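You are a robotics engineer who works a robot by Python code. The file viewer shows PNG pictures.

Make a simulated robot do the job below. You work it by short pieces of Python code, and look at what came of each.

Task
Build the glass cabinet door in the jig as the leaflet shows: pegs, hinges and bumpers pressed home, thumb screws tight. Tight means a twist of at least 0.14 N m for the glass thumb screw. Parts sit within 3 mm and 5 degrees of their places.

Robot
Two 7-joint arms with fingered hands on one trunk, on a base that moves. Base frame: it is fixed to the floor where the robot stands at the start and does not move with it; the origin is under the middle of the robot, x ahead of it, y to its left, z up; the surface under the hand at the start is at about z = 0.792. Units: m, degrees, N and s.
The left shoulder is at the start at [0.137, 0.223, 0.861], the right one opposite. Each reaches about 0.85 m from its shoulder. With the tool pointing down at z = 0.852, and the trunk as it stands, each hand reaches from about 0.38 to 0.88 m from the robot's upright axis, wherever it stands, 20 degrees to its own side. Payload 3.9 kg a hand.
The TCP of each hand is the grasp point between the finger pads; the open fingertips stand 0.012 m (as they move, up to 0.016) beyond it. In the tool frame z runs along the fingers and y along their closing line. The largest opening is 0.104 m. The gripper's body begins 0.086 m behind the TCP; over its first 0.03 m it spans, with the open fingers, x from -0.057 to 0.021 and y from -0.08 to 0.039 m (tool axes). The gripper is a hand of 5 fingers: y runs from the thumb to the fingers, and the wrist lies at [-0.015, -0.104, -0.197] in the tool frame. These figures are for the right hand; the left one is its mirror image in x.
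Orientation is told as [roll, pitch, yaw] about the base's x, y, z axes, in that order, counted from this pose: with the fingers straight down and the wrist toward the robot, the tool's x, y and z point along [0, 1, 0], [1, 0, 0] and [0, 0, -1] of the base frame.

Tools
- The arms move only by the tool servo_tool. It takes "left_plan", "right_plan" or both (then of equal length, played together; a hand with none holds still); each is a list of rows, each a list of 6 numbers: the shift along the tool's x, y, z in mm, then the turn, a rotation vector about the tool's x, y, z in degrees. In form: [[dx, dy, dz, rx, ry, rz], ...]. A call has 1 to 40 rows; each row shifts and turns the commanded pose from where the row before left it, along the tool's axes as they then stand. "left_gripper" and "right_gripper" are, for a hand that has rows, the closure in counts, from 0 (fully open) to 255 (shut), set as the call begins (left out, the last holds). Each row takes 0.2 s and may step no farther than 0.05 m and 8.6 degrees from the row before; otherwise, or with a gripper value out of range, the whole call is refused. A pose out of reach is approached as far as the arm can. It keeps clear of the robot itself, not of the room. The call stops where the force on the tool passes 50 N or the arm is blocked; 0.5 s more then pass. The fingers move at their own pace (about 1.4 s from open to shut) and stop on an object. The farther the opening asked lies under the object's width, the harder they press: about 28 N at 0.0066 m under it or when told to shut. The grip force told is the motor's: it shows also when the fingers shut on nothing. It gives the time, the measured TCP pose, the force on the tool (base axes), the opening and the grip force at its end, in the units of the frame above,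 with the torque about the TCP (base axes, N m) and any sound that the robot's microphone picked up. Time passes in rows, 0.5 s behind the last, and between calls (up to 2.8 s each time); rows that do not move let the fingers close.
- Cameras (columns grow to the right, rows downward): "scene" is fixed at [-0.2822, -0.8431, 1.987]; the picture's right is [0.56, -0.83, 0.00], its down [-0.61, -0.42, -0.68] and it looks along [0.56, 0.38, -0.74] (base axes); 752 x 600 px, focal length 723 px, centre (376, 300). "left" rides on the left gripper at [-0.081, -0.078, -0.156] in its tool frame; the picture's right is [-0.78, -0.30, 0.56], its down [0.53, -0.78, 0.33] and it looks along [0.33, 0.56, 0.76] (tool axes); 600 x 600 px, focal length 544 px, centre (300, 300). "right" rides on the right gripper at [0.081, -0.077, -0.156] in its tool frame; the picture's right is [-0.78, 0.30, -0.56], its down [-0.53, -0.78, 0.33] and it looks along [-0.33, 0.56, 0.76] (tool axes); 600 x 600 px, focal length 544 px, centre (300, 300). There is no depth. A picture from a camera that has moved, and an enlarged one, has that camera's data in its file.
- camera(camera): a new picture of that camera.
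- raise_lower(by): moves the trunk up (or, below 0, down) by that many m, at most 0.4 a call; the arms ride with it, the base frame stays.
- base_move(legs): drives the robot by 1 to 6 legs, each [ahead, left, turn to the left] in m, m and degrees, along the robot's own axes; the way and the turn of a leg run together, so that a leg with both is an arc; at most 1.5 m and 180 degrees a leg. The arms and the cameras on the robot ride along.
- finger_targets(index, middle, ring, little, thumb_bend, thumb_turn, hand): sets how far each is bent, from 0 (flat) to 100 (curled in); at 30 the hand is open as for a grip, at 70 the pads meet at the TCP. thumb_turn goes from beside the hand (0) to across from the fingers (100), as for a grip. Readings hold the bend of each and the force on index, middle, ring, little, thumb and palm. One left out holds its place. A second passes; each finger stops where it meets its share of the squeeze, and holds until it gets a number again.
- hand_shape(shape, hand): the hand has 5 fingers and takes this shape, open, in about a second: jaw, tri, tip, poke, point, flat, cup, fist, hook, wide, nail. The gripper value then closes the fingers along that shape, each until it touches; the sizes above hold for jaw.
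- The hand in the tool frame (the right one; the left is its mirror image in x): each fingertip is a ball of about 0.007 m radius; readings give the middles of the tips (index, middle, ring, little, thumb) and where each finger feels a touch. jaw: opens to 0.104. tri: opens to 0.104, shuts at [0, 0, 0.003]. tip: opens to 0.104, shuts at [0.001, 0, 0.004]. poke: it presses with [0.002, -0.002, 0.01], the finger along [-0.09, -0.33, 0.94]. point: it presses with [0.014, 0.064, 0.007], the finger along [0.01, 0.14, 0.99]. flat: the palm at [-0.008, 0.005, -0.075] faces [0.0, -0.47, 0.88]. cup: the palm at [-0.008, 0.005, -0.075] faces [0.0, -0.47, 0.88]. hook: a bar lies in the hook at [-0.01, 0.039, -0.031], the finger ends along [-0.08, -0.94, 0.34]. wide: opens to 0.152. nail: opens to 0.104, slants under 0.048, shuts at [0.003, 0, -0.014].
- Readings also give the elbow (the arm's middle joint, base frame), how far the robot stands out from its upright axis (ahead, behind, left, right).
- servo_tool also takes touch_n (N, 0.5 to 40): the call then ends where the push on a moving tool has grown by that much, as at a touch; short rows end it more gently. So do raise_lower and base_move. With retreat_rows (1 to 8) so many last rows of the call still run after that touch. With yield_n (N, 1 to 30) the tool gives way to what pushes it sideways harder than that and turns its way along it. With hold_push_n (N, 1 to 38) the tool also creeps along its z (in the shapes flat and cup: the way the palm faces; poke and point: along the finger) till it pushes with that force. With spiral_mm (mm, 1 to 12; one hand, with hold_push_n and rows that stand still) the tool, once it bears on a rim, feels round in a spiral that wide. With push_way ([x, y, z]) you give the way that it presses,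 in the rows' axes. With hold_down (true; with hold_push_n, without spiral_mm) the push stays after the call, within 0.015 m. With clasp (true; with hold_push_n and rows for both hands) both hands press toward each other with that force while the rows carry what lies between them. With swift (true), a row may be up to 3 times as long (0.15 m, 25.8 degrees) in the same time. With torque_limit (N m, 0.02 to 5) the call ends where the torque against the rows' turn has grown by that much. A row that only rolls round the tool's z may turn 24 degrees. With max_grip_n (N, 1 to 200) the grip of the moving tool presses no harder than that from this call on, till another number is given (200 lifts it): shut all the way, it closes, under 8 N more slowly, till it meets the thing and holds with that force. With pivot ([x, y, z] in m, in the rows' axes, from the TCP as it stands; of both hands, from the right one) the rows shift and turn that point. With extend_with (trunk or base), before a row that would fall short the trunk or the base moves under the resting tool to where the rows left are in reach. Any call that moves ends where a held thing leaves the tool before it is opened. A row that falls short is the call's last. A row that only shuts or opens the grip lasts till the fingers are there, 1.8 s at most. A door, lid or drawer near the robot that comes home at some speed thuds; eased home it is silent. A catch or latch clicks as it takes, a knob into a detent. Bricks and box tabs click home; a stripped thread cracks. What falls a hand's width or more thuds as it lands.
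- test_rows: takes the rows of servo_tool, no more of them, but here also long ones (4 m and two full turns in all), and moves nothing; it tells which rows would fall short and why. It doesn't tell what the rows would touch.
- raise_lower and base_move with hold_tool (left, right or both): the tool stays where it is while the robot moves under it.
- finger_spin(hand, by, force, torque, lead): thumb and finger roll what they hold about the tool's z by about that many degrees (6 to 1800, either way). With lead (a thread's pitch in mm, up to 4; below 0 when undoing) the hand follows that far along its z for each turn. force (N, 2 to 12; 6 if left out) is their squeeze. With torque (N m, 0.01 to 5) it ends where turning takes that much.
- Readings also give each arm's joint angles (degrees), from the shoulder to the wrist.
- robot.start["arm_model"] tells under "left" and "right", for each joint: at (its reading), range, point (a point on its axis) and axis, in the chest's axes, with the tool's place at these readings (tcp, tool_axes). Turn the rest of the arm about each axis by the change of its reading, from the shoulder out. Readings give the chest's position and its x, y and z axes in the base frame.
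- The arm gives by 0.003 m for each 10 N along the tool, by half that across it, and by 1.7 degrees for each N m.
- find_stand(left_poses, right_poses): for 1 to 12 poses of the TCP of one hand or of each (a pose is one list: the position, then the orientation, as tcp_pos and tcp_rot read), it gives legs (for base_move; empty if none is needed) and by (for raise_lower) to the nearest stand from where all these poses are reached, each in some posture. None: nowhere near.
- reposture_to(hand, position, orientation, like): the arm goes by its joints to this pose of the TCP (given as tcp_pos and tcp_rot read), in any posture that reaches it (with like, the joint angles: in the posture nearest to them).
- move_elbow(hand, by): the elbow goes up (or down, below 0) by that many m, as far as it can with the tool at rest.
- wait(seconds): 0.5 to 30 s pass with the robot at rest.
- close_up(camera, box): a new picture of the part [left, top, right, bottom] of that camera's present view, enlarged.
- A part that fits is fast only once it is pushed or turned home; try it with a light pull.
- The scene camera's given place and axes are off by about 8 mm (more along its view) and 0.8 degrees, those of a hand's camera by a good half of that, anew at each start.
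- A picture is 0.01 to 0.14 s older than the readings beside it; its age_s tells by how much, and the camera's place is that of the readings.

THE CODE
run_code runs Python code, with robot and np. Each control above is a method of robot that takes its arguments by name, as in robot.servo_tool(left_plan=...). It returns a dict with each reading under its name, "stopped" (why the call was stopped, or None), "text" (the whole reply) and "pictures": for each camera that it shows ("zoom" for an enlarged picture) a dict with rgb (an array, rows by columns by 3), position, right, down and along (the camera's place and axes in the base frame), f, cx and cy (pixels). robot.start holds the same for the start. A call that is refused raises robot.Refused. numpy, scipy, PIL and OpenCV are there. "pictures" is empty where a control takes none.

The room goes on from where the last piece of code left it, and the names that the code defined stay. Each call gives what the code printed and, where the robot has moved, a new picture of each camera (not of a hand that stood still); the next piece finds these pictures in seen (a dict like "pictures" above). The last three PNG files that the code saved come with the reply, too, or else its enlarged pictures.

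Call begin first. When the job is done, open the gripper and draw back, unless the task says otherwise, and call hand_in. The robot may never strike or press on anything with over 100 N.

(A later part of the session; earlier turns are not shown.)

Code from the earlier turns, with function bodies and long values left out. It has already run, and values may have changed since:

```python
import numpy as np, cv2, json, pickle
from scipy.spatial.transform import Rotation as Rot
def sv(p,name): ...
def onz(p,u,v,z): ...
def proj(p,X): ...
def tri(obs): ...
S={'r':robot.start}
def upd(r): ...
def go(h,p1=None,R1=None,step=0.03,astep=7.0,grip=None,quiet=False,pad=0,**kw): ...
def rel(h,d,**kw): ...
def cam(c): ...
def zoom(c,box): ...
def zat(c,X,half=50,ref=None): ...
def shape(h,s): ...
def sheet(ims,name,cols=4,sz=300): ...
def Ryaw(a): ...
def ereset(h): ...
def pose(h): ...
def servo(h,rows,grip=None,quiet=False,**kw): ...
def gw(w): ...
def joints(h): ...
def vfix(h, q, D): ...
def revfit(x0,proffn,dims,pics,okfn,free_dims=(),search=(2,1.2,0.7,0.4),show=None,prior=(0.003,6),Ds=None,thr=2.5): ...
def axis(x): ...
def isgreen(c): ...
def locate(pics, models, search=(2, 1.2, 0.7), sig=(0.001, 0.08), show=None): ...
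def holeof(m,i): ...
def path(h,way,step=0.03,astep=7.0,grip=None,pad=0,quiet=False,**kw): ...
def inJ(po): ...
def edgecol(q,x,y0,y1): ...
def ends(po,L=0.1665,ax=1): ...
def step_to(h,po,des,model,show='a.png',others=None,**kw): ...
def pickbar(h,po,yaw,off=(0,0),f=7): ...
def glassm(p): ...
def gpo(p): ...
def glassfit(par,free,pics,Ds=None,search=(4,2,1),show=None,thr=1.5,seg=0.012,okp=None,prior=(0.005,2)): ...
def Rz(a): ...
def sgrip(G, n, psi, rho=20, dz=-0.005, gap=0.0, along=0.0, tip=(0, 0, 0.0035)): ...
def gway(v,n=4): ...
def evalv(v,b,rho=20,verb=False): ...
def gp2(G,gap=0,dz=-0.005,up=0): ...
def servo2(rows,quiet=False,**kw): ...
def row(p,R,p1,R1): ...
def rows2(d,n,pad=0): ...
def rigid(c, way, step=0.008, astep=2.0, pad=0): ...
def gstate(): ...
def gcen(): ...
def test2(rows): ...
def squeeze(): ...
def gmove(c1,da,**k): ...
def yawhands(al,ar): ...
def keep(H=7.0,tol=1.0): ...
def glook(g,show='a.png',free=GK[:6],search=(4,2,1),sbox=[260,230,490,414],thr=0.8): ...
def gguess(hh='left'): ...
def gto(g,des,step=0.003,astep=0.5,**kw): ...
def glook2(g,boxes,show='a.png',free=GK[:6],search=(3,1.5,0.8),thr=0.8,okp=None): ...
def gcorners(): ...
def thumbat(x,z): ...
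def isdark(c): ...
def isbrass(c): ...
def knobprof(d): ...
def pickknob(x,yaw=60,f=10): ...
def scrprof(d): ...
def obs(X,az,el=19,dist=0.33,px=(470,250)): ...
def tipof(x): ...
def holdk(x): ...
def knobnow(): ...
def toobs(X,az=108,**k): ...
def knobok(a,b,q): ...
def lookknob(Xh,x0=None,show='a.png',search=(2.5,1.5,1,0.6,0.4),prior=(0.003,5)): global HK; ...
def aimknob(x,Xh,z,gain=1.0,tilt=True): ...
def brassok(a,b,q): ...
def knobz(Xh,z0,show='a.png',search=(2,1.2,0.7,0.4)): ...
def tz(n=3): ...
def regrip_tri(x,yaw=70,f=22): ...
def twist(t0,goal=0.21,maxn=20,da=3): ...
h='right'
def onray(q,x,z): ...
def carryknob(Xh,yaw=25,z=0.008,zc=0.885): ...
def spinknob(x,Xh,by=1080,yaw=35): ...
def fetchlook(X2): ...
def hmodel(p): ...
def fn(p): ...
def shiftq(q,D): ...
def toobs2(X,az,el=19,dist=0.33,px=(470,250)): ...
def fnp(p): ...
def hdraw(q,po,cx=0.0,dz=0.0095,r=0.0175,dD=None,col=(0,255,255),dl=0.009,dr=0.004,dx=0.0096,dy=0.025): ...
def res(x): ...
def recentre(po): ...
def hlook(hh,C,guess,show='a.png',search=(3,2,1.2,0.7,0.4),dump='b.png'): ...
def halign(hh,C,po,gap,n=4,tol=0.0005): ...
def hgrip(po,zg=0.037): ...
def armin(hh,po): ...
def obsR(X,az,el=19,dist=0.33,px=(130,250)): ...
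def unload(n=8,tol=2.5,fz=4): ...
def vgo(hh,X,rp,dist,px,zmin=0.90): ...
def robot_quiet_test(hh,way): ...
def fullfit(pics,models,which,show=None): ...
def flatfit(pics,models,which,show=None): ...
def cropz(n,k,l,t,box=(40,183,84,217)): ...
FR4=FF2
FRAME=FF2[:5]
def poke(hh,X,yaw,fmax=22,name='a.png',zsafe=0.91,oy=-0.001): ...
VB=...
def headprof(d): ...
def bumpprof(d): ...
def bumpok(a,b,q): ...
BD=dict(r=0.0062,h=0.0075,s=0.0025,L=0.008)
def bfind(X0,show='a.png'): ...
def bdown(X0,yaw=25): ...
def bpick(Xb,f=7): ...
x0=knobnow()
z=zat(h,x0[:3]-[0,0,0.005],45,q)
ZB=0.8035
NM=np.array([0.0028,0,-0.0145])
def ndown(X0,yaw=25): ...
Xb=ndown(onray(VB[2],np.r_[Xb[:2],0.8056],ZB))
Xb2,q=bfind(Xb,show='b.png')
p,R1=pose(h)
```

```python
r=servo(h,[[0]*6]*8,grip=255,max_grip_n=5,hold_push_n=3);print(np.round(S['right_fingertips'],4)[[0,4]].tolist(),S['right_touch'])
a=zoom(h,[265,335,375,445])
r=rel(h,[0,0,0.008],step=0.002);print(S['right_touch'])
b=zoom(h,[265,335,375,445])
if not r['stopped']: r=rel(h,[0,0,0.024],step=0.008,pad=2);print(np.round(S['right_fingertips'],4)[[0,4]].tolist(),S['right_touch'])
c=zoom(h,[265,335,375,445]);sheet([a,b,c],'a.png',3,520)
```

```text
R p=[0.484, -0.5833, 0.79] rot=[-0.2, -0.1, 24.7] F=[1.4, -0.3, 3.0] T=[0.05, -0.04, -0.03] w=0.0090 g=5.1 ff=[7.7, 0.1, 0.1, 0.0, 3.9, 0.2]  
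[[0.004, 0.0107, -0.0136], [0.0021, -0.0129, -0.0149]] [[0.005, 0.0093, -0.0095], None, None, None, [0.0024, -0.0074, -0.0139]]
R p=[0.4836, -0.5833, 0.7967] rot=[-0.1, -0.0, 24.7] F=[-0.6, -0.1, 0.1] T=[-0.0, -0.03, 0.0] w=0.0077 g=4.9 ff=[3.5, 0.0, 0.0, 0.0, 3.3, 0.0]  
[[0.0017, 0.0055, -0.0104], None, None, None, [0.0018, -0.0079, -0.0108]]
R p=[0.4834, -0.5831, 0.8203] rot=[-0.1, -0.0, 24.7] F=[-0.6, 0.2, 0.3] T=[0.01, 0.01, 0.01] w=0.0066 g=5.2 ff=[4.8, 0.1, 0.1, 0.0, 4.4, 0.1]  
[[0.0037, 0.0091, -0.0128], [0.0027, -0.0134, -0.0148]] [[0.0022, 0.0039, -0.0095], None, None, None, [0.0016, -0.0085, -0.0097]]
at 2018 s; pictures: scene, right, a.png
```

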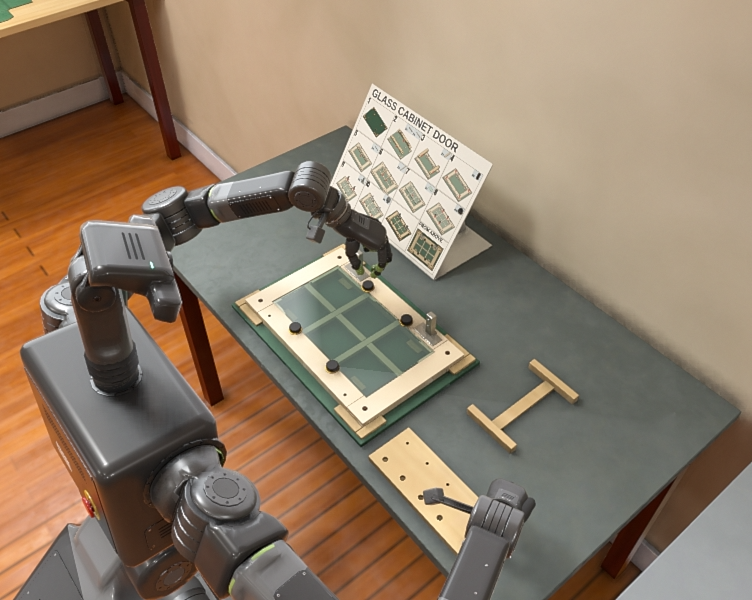

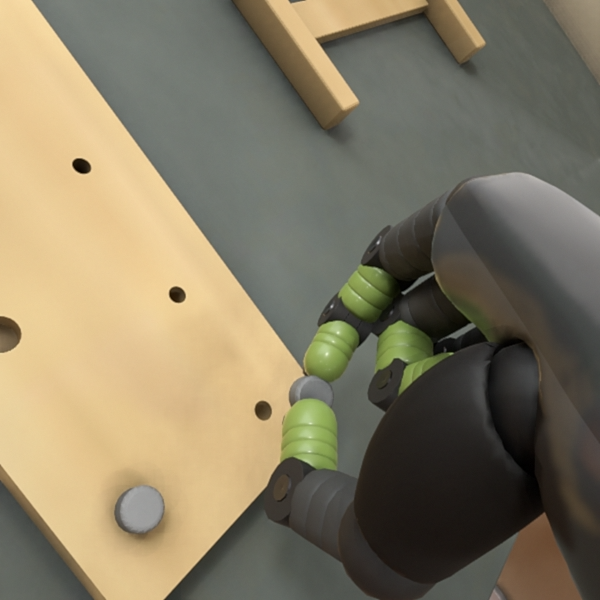

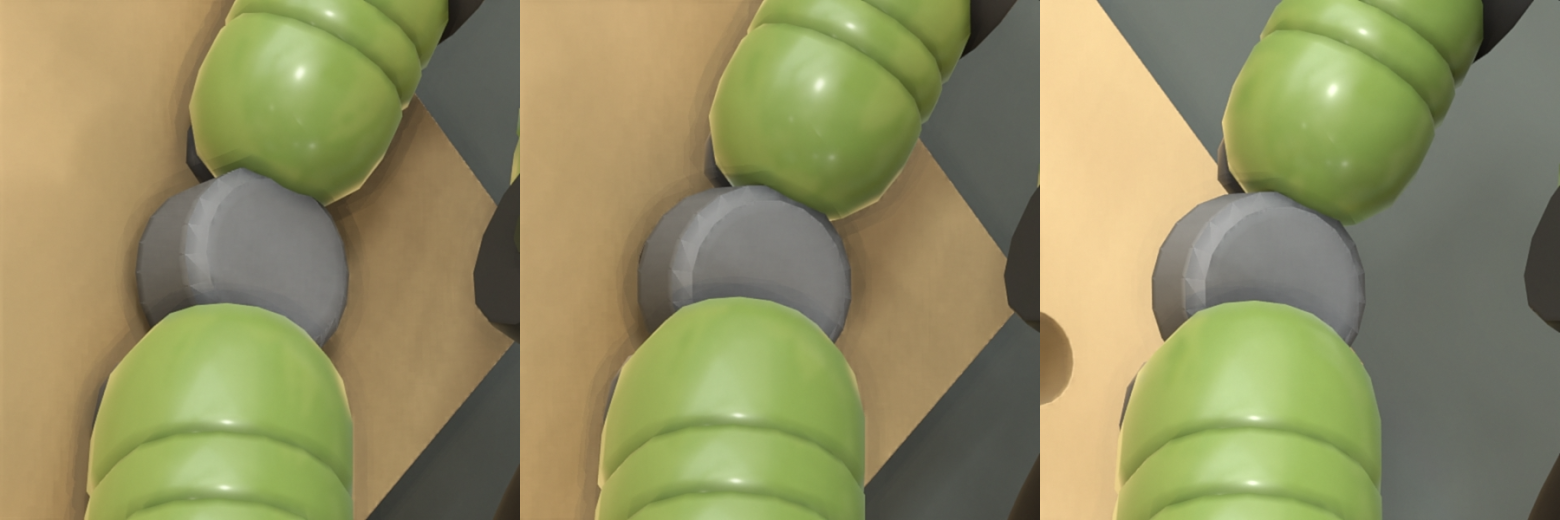

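```python
r=rel(h,[0,0,-0.020],step=0.007,pad=1)
ims=[]
for i in range(3):
    print(S['right_width'],np.round(S['right_fingertips'],4)[[0,4]].tolist(),S['right_touch'],S['right_finger forces'])
    ims.append(zoom(h,[265,335,375,445]));upd(robot.wait(seconds=3))
sheet(ims,'a.png',3,520)
```

```text
R p=[0.4834, -0.5834, 0.7998] rot=[-0.1, -0.0, 24.7] F=[-0.4, -0.5, 0.0] T=[-0.0, 0.01, -0.01] w=0.0066 g=4.7 ff=[4.6, 0.1, 0.0, 0.0, 4.5, 0.0]  
0.0066 [[0.0037, 0.0091, -0.0128], [0.0027, -0.0134, -0.0148]] [[0.0018, 0.0039, -0.0091], None, None, None, [0.0017, -0.0082, -0.0101]] [4.6, 0.1, 0.0, 0.0, 4.5, 0.0]
0.0066 [[0.0037, 0.0091, -0.0128], [0.0027, -0.0134, -0.0148]] [[0.0021, 0.0042, -0.0093], None, None, None, [0.0017, -0.0083, -0.0094]] [4.6, 0.0, 0.0, 0.0, 4.5, 0.0]
0.0066 [[0.0037, 0.0091, -0.0128], [0.0027, -0.0134, -0.0148]] [[0.0017, 0.0036, -0.0095], None, None, None, [0.0024, -0.0081, -0.01]] [4.5, 0.0, 0.0, 0.0, 4.4, 0.0]
at 2028 s; pictures: scene, right, a.png
```

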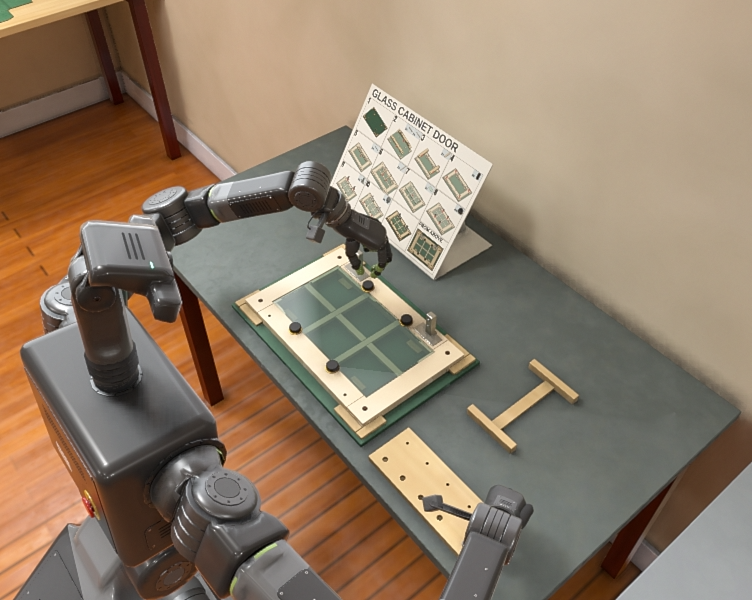

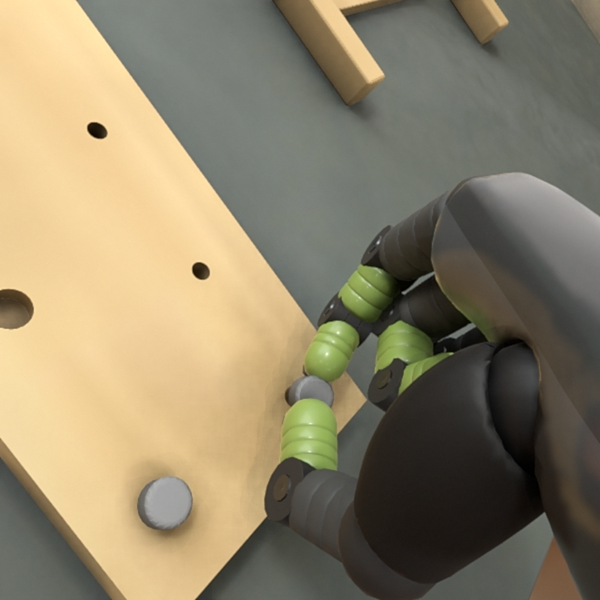

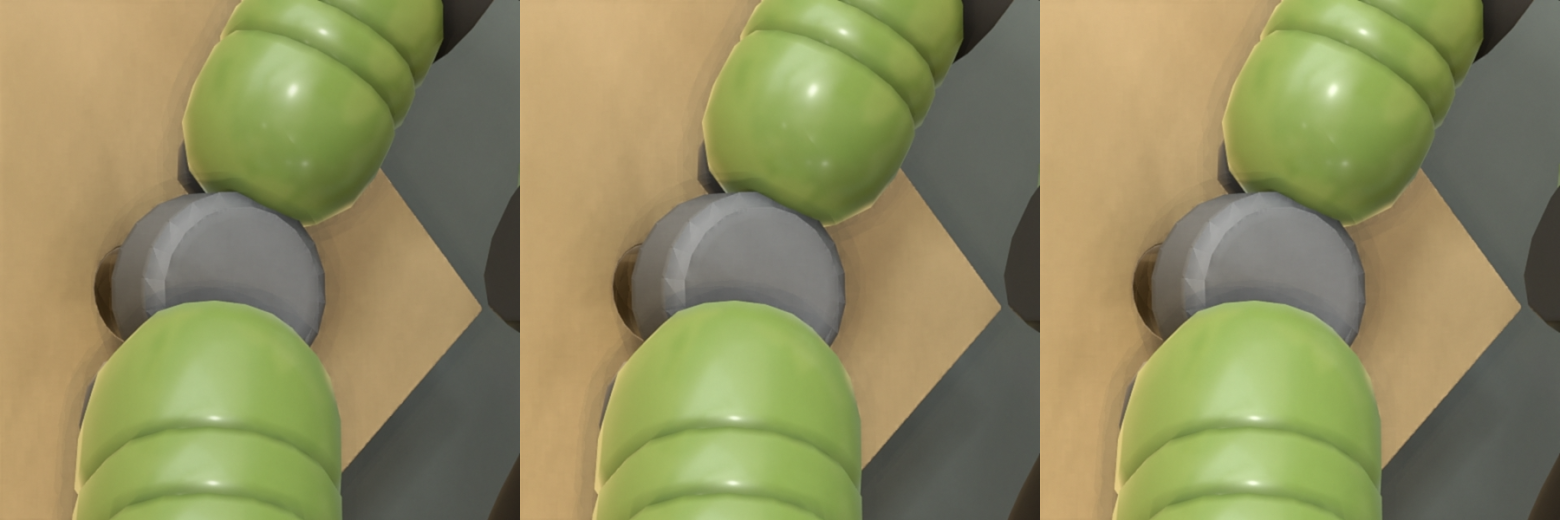

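```python
BH=[holeof(FRAME[1],2),holeof(FRAME[1],5)];BH.sort(key=lambda a:a[1]);print(BH)
Xh=BH[0]
print(toobs2(Xh+[0,0,0.003],112,el=17))
HB=np.array([0.002,-0.002,-0.0115])   # top of the head in the tool frame, rough
R=Ryaw(25);p,_=pose(h)
Pt=Xh+[0,0,0.032]-R@HB
r=path(h,[(np.r_[p[:2],0.84],None),(np.r_[Pt[:2]+[0.01,-0.02],0.845],R),(Pt,R)],step=0.012,pad=2);joints(h)
p,R1=pose(h);Xt=p+R1@HB
qr=cam('right');ql=cam('left');zr=zat('right',Xt-[0,0,0.005],45,qr);zl=zat('left',Xt-[0,0,0.012],40,ql);sheet([zr,zl],'a.png',2,600)
```

```text
[array([ 0.45590807, -0.20583695,  0.8121    ]), array([0.4587583 , 0.06392648, 0.8121    ])]
test 10 every row is in reach
left fingertips at the last pose, as now bent (base frame): [[0.435, -0.186, 0.852], [0.453, -0.185, 0.852], [0.466, -0.13, 0.882], [0.477, -0.124, 0.886], [0.443, -0.166, 0.835]]
left [18.6, 57.5, -25.9, 109.9, 128.0, -41.0, -74.6] elbow [0.153 0.301 0.926]
True
R p=[0.4581, -0.206, 0.8324] rot=[-0.2, 0.1, 25.1] F=[0.2, -0.5, 0.2] T=[-0.02, 0.02, 0.01] w=0.0066 g=4.4 ff=[4.6, 0.1, 0.0, 0.0, 4.5, 0.0]  
right [73.4, 30.0, -81.3, 124.4, 38.6, -82.8, 65.4] elbow [ 0.354 -0.564  0.992]
at 2039 s; pictures: scene, right, left, a.png
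```

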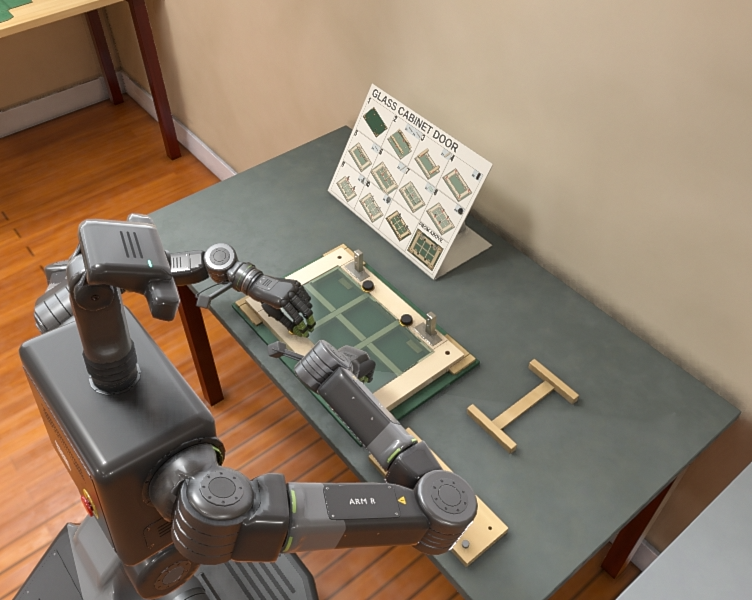

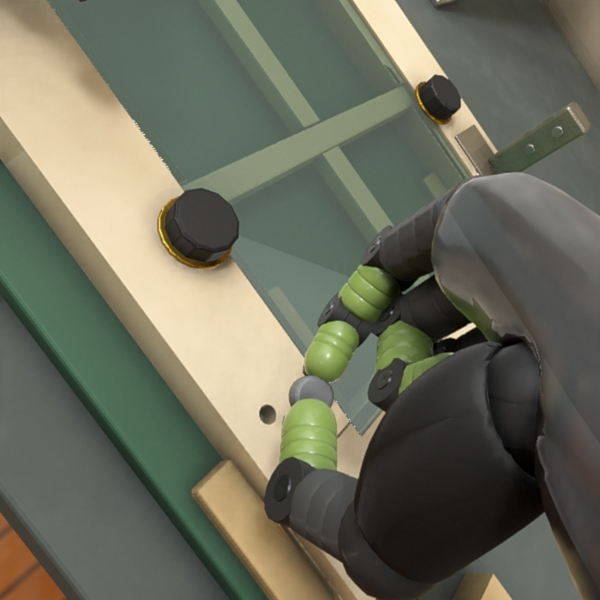

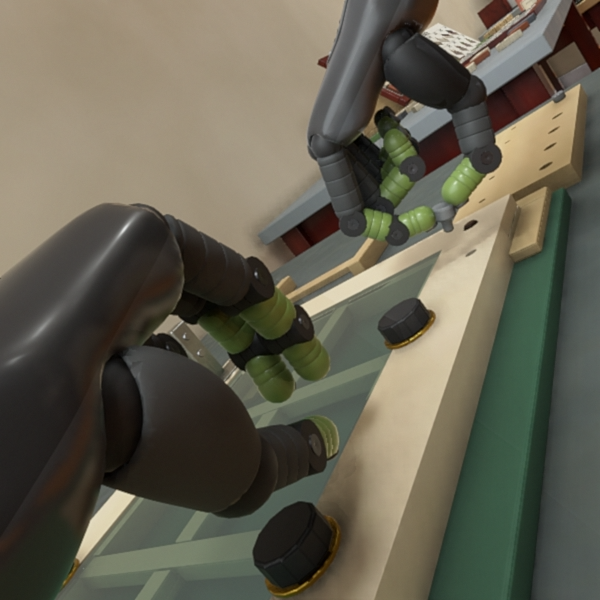

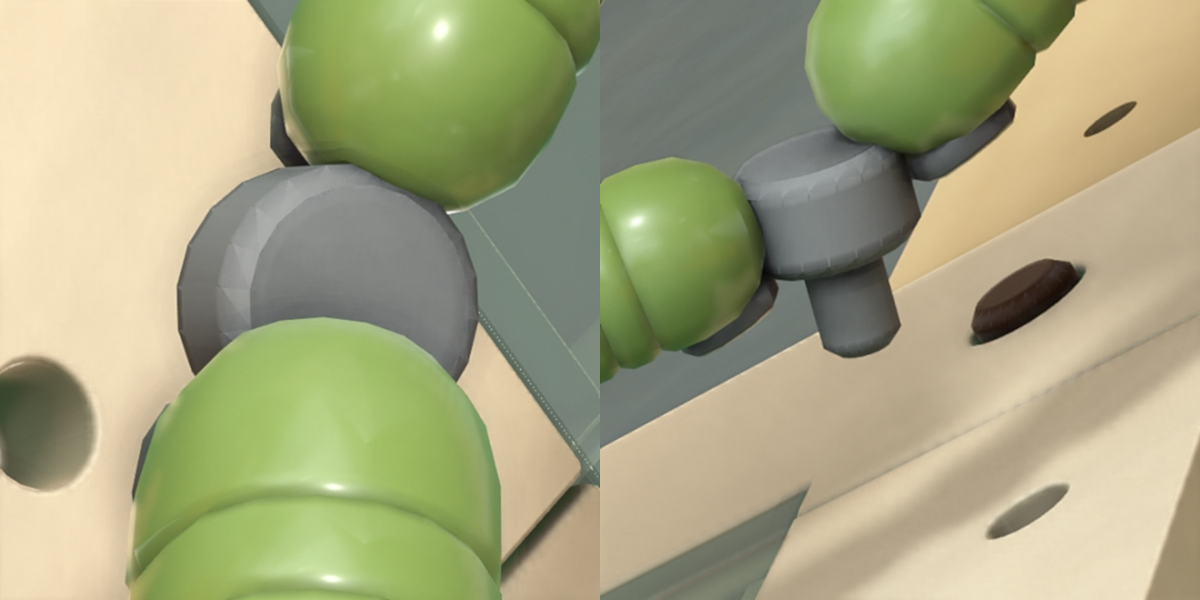

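```python
def bok(a,b,q):
    a=np.array(a,float);b=np.array(b,float)
    grey=abs(a[0]-a[2])<22 and abs(a[0]-a[1])<12 and a.max()<190
    nail=b.max()<75 and abs(b[0]-b[2])<14
    return grey and not isgreen(b) and not isgreen(a) and not nail and np.abs(a-b).max()>9
Ds=locate([qr,ql,zr,zl],FR4)
top=tri([(zr,352,285),(zl,210,160)]);print(top)
tipg=onz(zl,262,345,top[0][2]-0.0152);print(tipg)
BD.update(h=0.008,s=0.0028,L=0.0075)
# start: lean towards the thumb side
a0=Ryaw(25)@np.array([0,-np.sin(np.radians(-17)),-np.cos(np.radians(17))])
for sg in (1,-1):
    a=Ryaw(25)@np.array([0,sg*np.sin(np.radians(17)),-np.cos(np.radians(17))])
    x0=np.r_[top[0],np.degrees(-np.arcsin(a[1])),np.degrees(np.arctan2(a[0],a[2]))]
    print(sg,np.array(proj(zl,x0[:3]-a*0.0155)).ravel())
    if np.linalg.norm(np.array(proj(zl,x0[:3]-a*0.0155)).ravel()[:2]-[262,345])<45: xg=x0
x,d=revfit(xg,bumpprof,BD,[zr,zl],bok,free_dims=('h','s','L'),show='a.png',prior=(0.002,8),search=(2,1.2,0.7,0.4),Ds=[Ds[0],Ds[3]])
```

```text
(array([ 0.45470024, -0.20453511,  0.84485734]), [array([ 5.2, -6. ]), array([ 5. , -0.2])])
[ 0.46095217 -0.2071496   0.82965734]
1 [374.75666879 282.23242579]
-1 [271.44545659 352.72197837]
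revfit n [27, 43] rms 0.41 [ 0.4535 -0.205   0.8457] tilt [  3.2 -17.4] {'h': np.float64(8.3), 's': np.float64(2.94), 'L': np.float64(7.61)}
at 2039 s; pictures: a.png
```

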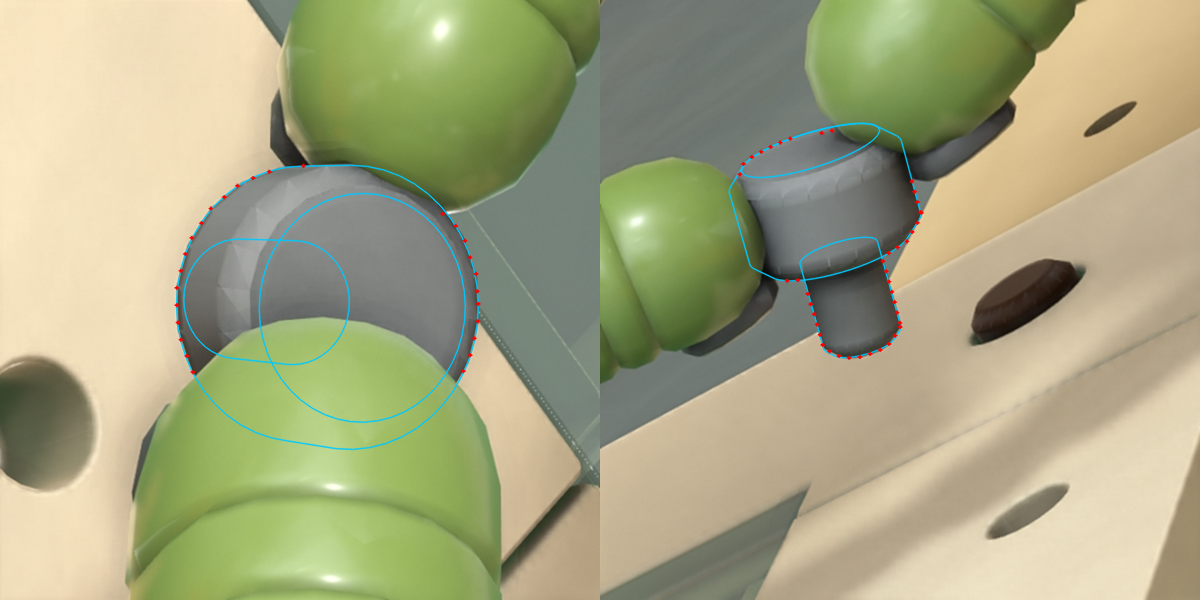

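```python
BD.update(h=0.0083,s=0.00293,L=0.0076)
def btip(x): return np.array(x[:3])-axis(x)*(BD['h']+BD['L'])
vfix(h,qr,Ds[0]);HK=holdk(x)
def blook(Xh,show='a.png',search=(2.5,1.5,1,0.6,0.4),prior=(0.003,5)):
    global HK
    qr=cam('right');ql=cam('left');x0=knobnow()
    X1=x0[:3]-[0,0,0.006];zr=zat('right',X1,55,qr);zl=zat('left',(X1+Xh)/2,42,ql)
    Ds=locate([qr,ql,zl],FR4)
    x,_=revfit(x0,bumpprof,BD,[zr,zl],bok,show=show,prior=prior,search=search,Ds=[Ds[0],Ds[2]])
    vfix('right',qr,Ds[0]);HK=holdk(x)
    e=btip(x)-Xh;print('tip - hole',np.round(e*1e3,2),'tilt',np.round(x[3:5],1),S['right_width']);return x,e
def baim(x,Xh,z,gain=1.0,rot=0.0):
    p,R=pose('right');a=axis(x);k=np.cross(a,[0,0,1]);k=k/(np.linalg.norm(k)+1e-9)
    Q=Rot.from_rotvec(k*np.radians(rot)).as_matrix();t=btip(x)
    t1=t+gain*(Xh+[0,0,z]-t);return go('right',t1+Q@(p-t),Q@R,step=0.002,astep=2,pad=2,quiet=True)
baim(x,Xh,0.006,rot=10.5);joints(h)
x,e=blook(Xh,search=(3.5,2.5,1.5,1,0.6,0.4))
```

```text
right [74.7, 28.4, -80.1, 117.2, 51.1, -82.6, 60.9] elbow [ 0.363 -0.556  0.999]
revfit n [27, 40] rms 0.60 [ 0.455  -0.2081  0.8331] tilt [ 0.4 -8.5] {}
tip - hole [ 1.41 -2.13  5.23] tilt [ 0.4 -8.5] 0.0066
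at 2041 s; pictures: scene, right, a.png
```

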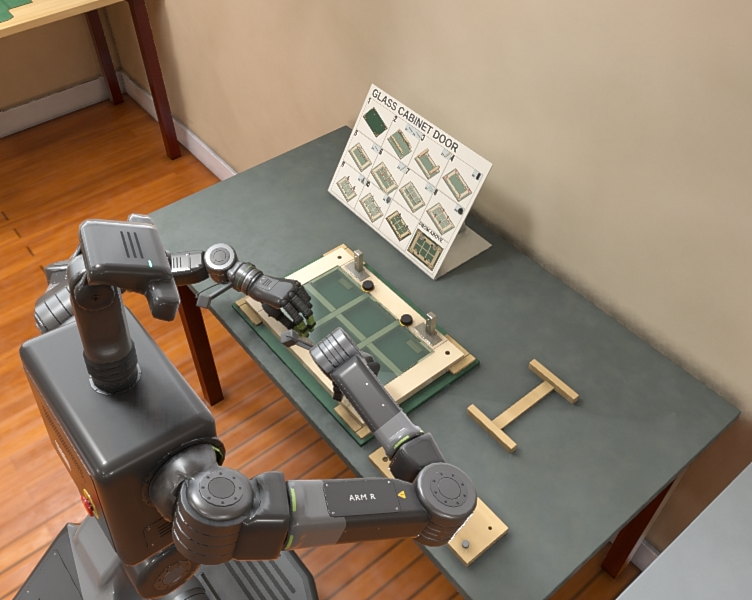

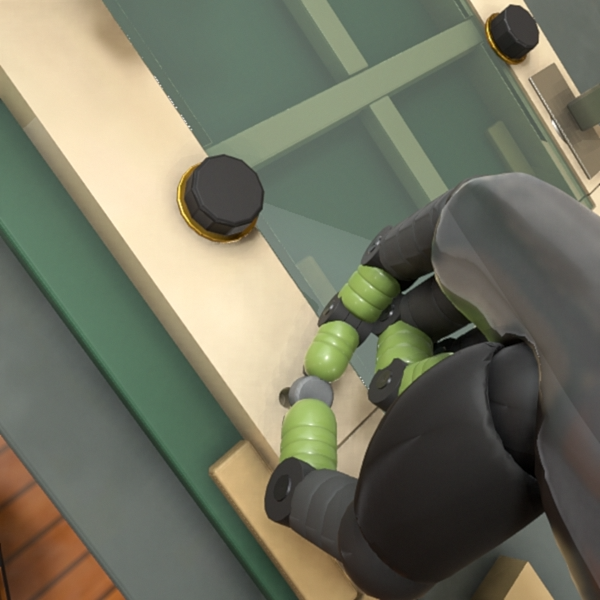

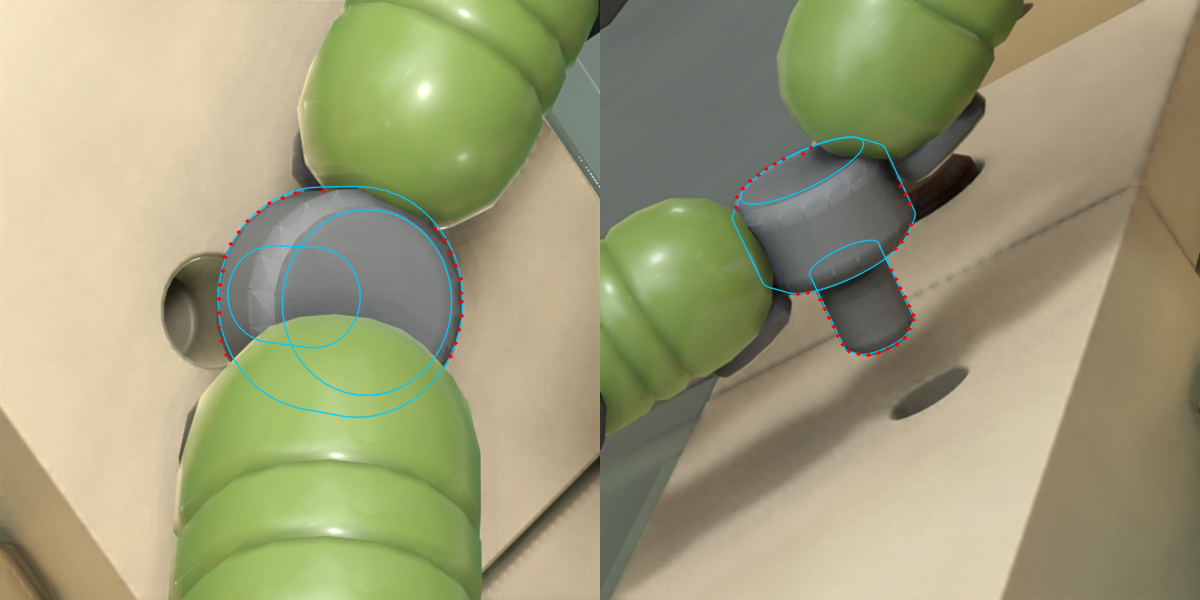

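```python
baim(x,Xh,0.002,rot=2);x,e=blook(Xh)
for i in range(4):
    if np.hypot(*e[:2])>0.0004 or e[2]>0.0026:
        baim(x,Xh,0.0015,0.8);x,e=blook(Xh)
```

```text
revfit n [27, 41] rms 0.45 [ 0.4537 -0.2031  0.8309] tilt [ 0.2 -5.5] {}
tip - hole [-0.73  2.84  2.97] tilt [ 0.2 -5.5] 0.0066
revfit n [25, 39] rms 0.50 [ 0.4535 -0.2065  0.8296] tilt [ 0.4 -5.7] {}
tip - hole [-0.85 -0.53  1.72] tilt [ 0.4 -5.7] 0.0066
revfit n [26, 37] rms 0.42 [ 0.4548 -0.2056  0.8287] tilt [ 0.6 -5.7] {}
tip - hole [0.48 0.41 0.74] tilt [ 0.6 -5.7] 0.0066
revfit n [25, 40] rms 0.48 [ 0.4542 -0.2062  0.8297] tilt [ 0.4 -5.5] {}
tip - hole [-0.21 -0.28  1.82] tilt [ 0.4 -5.5] 0.0066
at 2044 s; pictures: scene, right, a.png
```

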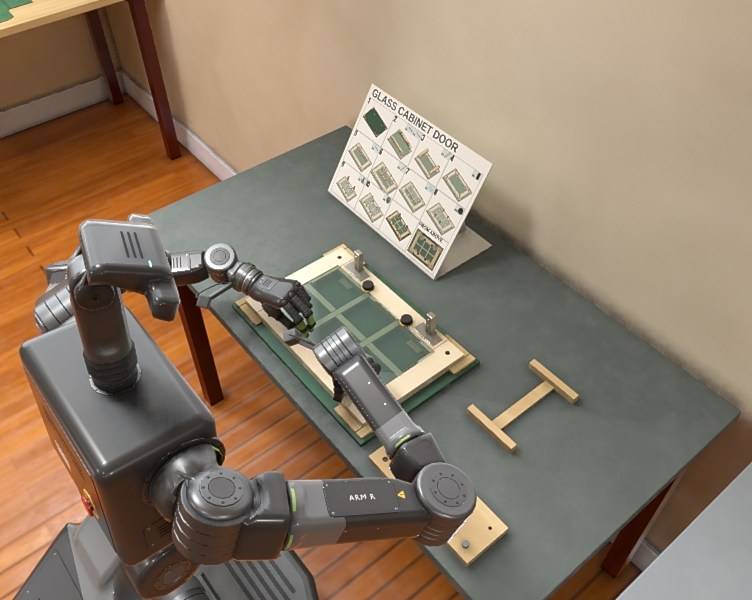

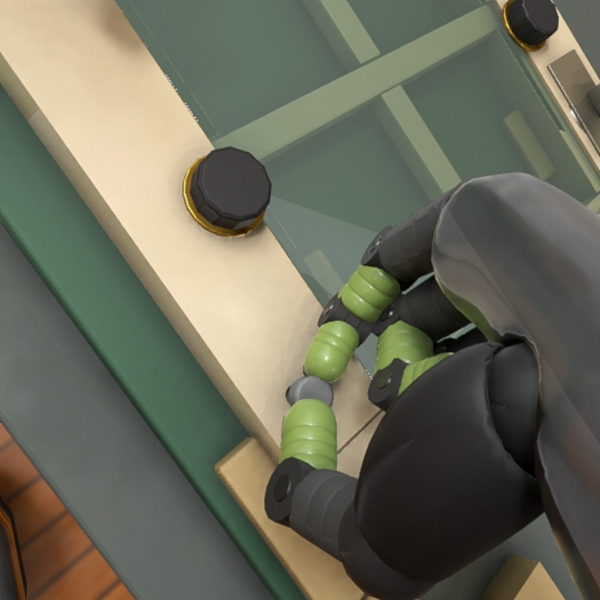

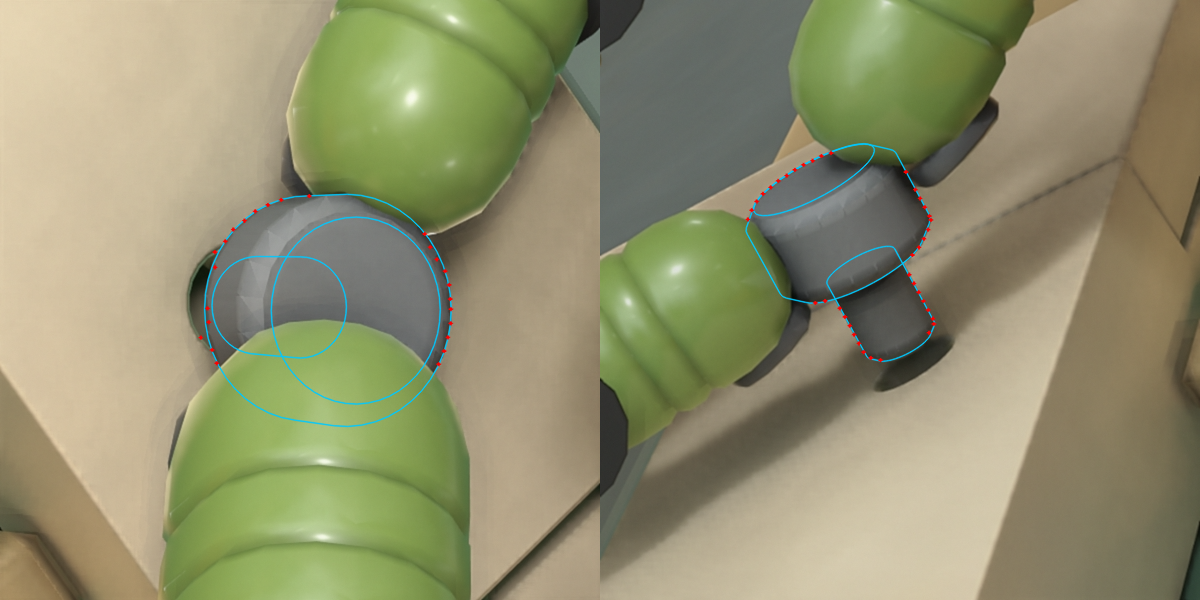

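```python
p0=pose(h)[0]
r=rel(h,[0.0004,0.0002,-0.0068],step=0.0006,touch_n=3);print(pose(h)[0]-p0,S['right_touch'])
x,e=blook(Xh)
```

```text
R p=[0.4565, -0.2075, 0.8087] rot=[3.0, 11.9, 25.5] F=[-0.7, -0.1, -0.5] T=[0.03, -0.01, 0.0] w=0.0066 g=4.8 ff=[4.5, 0.1, 0.0, 0.1, 5.2, 0.1]  
[ 0.00035533  0.00024386 -0.0068547 ] [[0.0023, 0.0034, -0.0084], None, None, None, [0.0015, -0.0084, -0.0097]]
revfit n [26, 28] rms 0.50 [ 0.4547 -0.2054  0.8241] tilt [ 1.1 -5.9] {}
tip - hole [ 0.45  0.79 -3.82] tilt [ 1.1 -5.9] 0.0066
at 2047 s; pictures: scene, right, a.png
```

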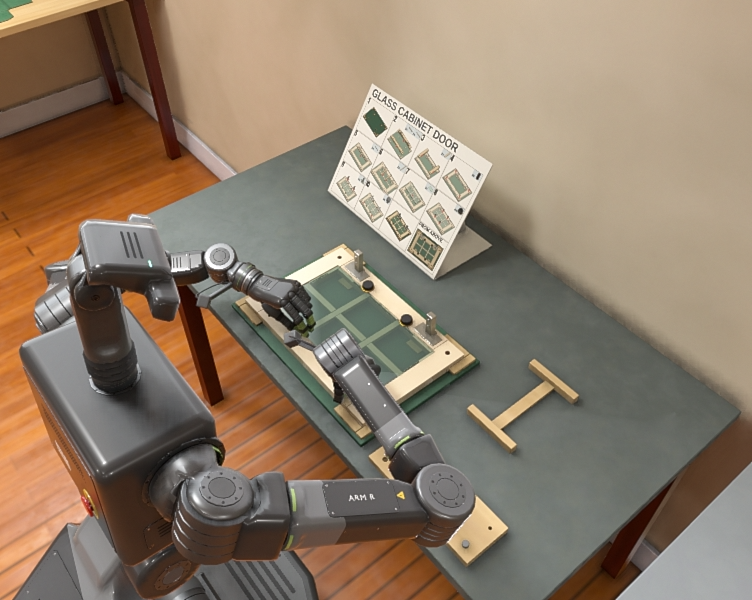

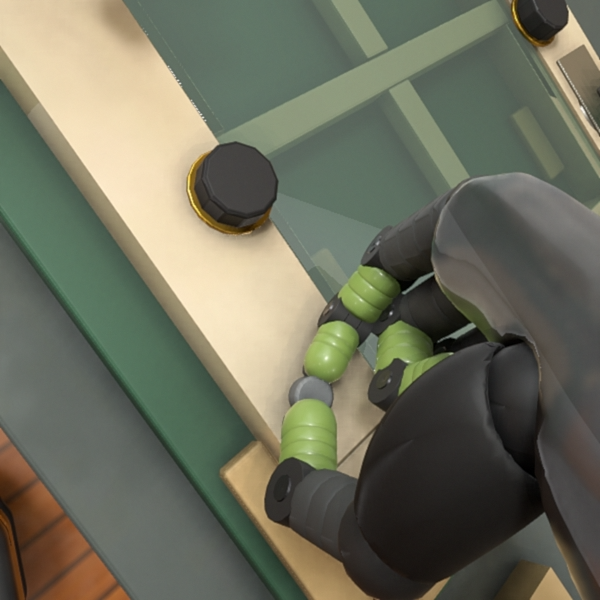

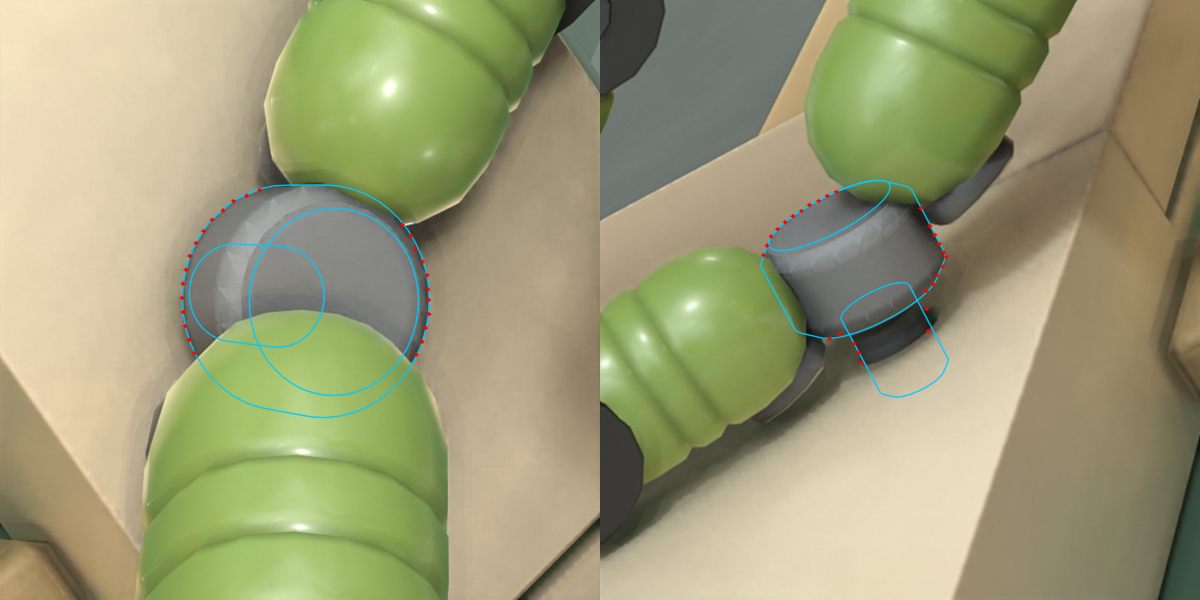

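```python
r=servo(h,[[0]*6]*6,grip=gw(0.022))
a=zat('left',Xh+[0,0,0.005],40)
r=rel(h,[0,0,0.04],step=0.005,pad=1)
b=zat('left',Xh+[0,0,0.005],40);c=zat('right',Xh+[0,0,0.005],40);sheet([a,b,c],'a.png',3,520)
```

```text
R p=[0.4568, -0.2069, 0.8094] rot=[3.0, 11.9, 25.5] F=[-0.5, -0.2, 1.0] T=[-0.0, -0.03, 0.01] w=0.0231 g=0.0 ff=[0.8, 0.0, 0.0, 0.0, 0.1, 0.0]  
R p=[0.457, -0.2069, 0.8497] rot=[3.0, 11.9, 25.6] F=[0.2, -0.6, 0.0] T=[-0.03, 0.01, 0.03] w=0.0229 g=0.1 ff=[0.1, 0.0, 0.0, 0.0, 0.0, 0.0]
at 2051 s; pictures: scene, right, a.png
```

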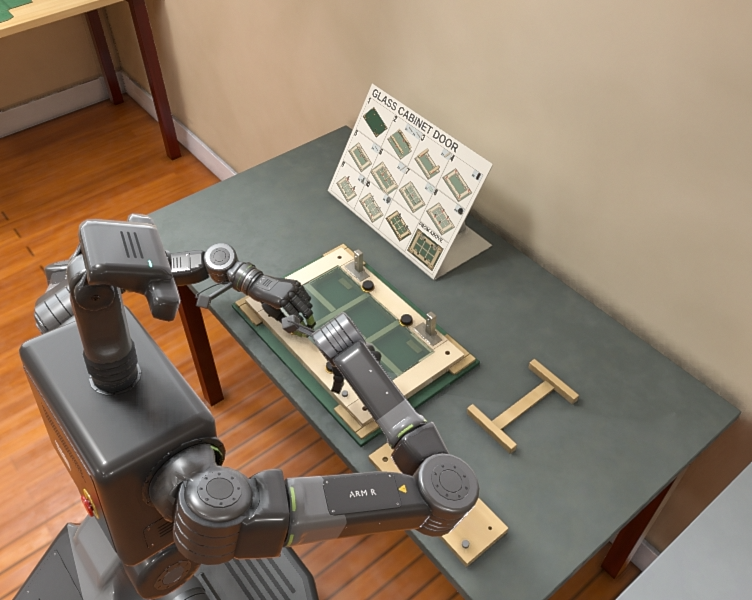

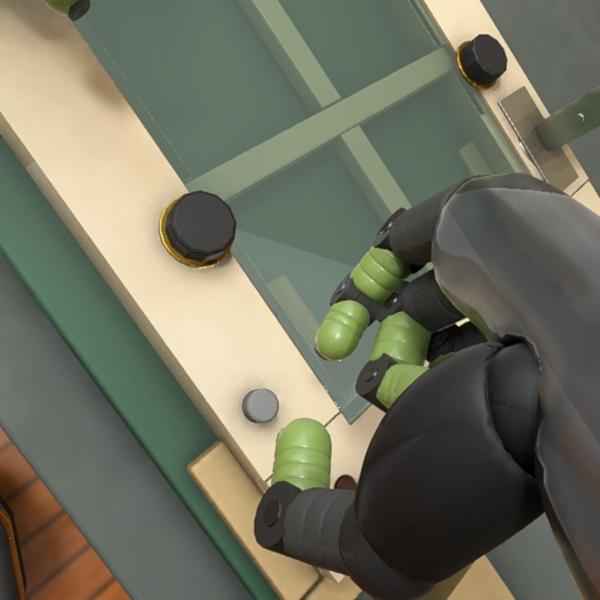

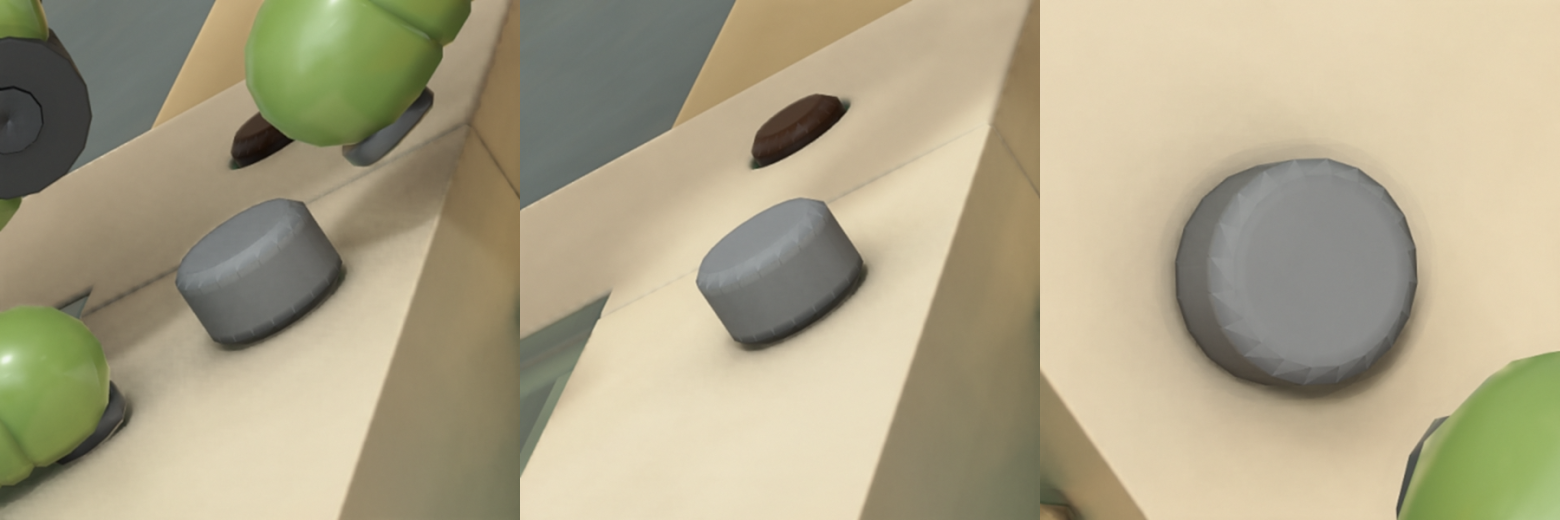

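```python
rel(h,[0,0,0.03],step=0.01,quiet=True)
poke(h,Xh+[0,0,0.0083],25,fmax=22,name='a.png',zsafe=0.88)
sv(zat('left',Xh+[0,0,0.005],40),'b.png')
```

```text
R p=[0.4572, -0.207, 0.8794] rot=[2.9, 11.9, 25.6] F=[-0.4, -0.1, 0.0] T=[-0.0, -0.02, -0.01] w=0.0000 g=0.1 ff=[0.0, 0.0, 0.1, 0.0, 0.0, 0.1] None 
off [0.5 0.3 9.7]
off [0.6 0.3 5.3]
(np.float64(-1.2), [0.9, -0.7, -0.1]) ; (np.float64(-2.5), [0.4, -0.7, 3.1]) heard: snap; (np.float64(-2.7), [1.6, 0.1, 5.2]) ;
at 2064 s; pictures: scene, right, a.png, b.png
```

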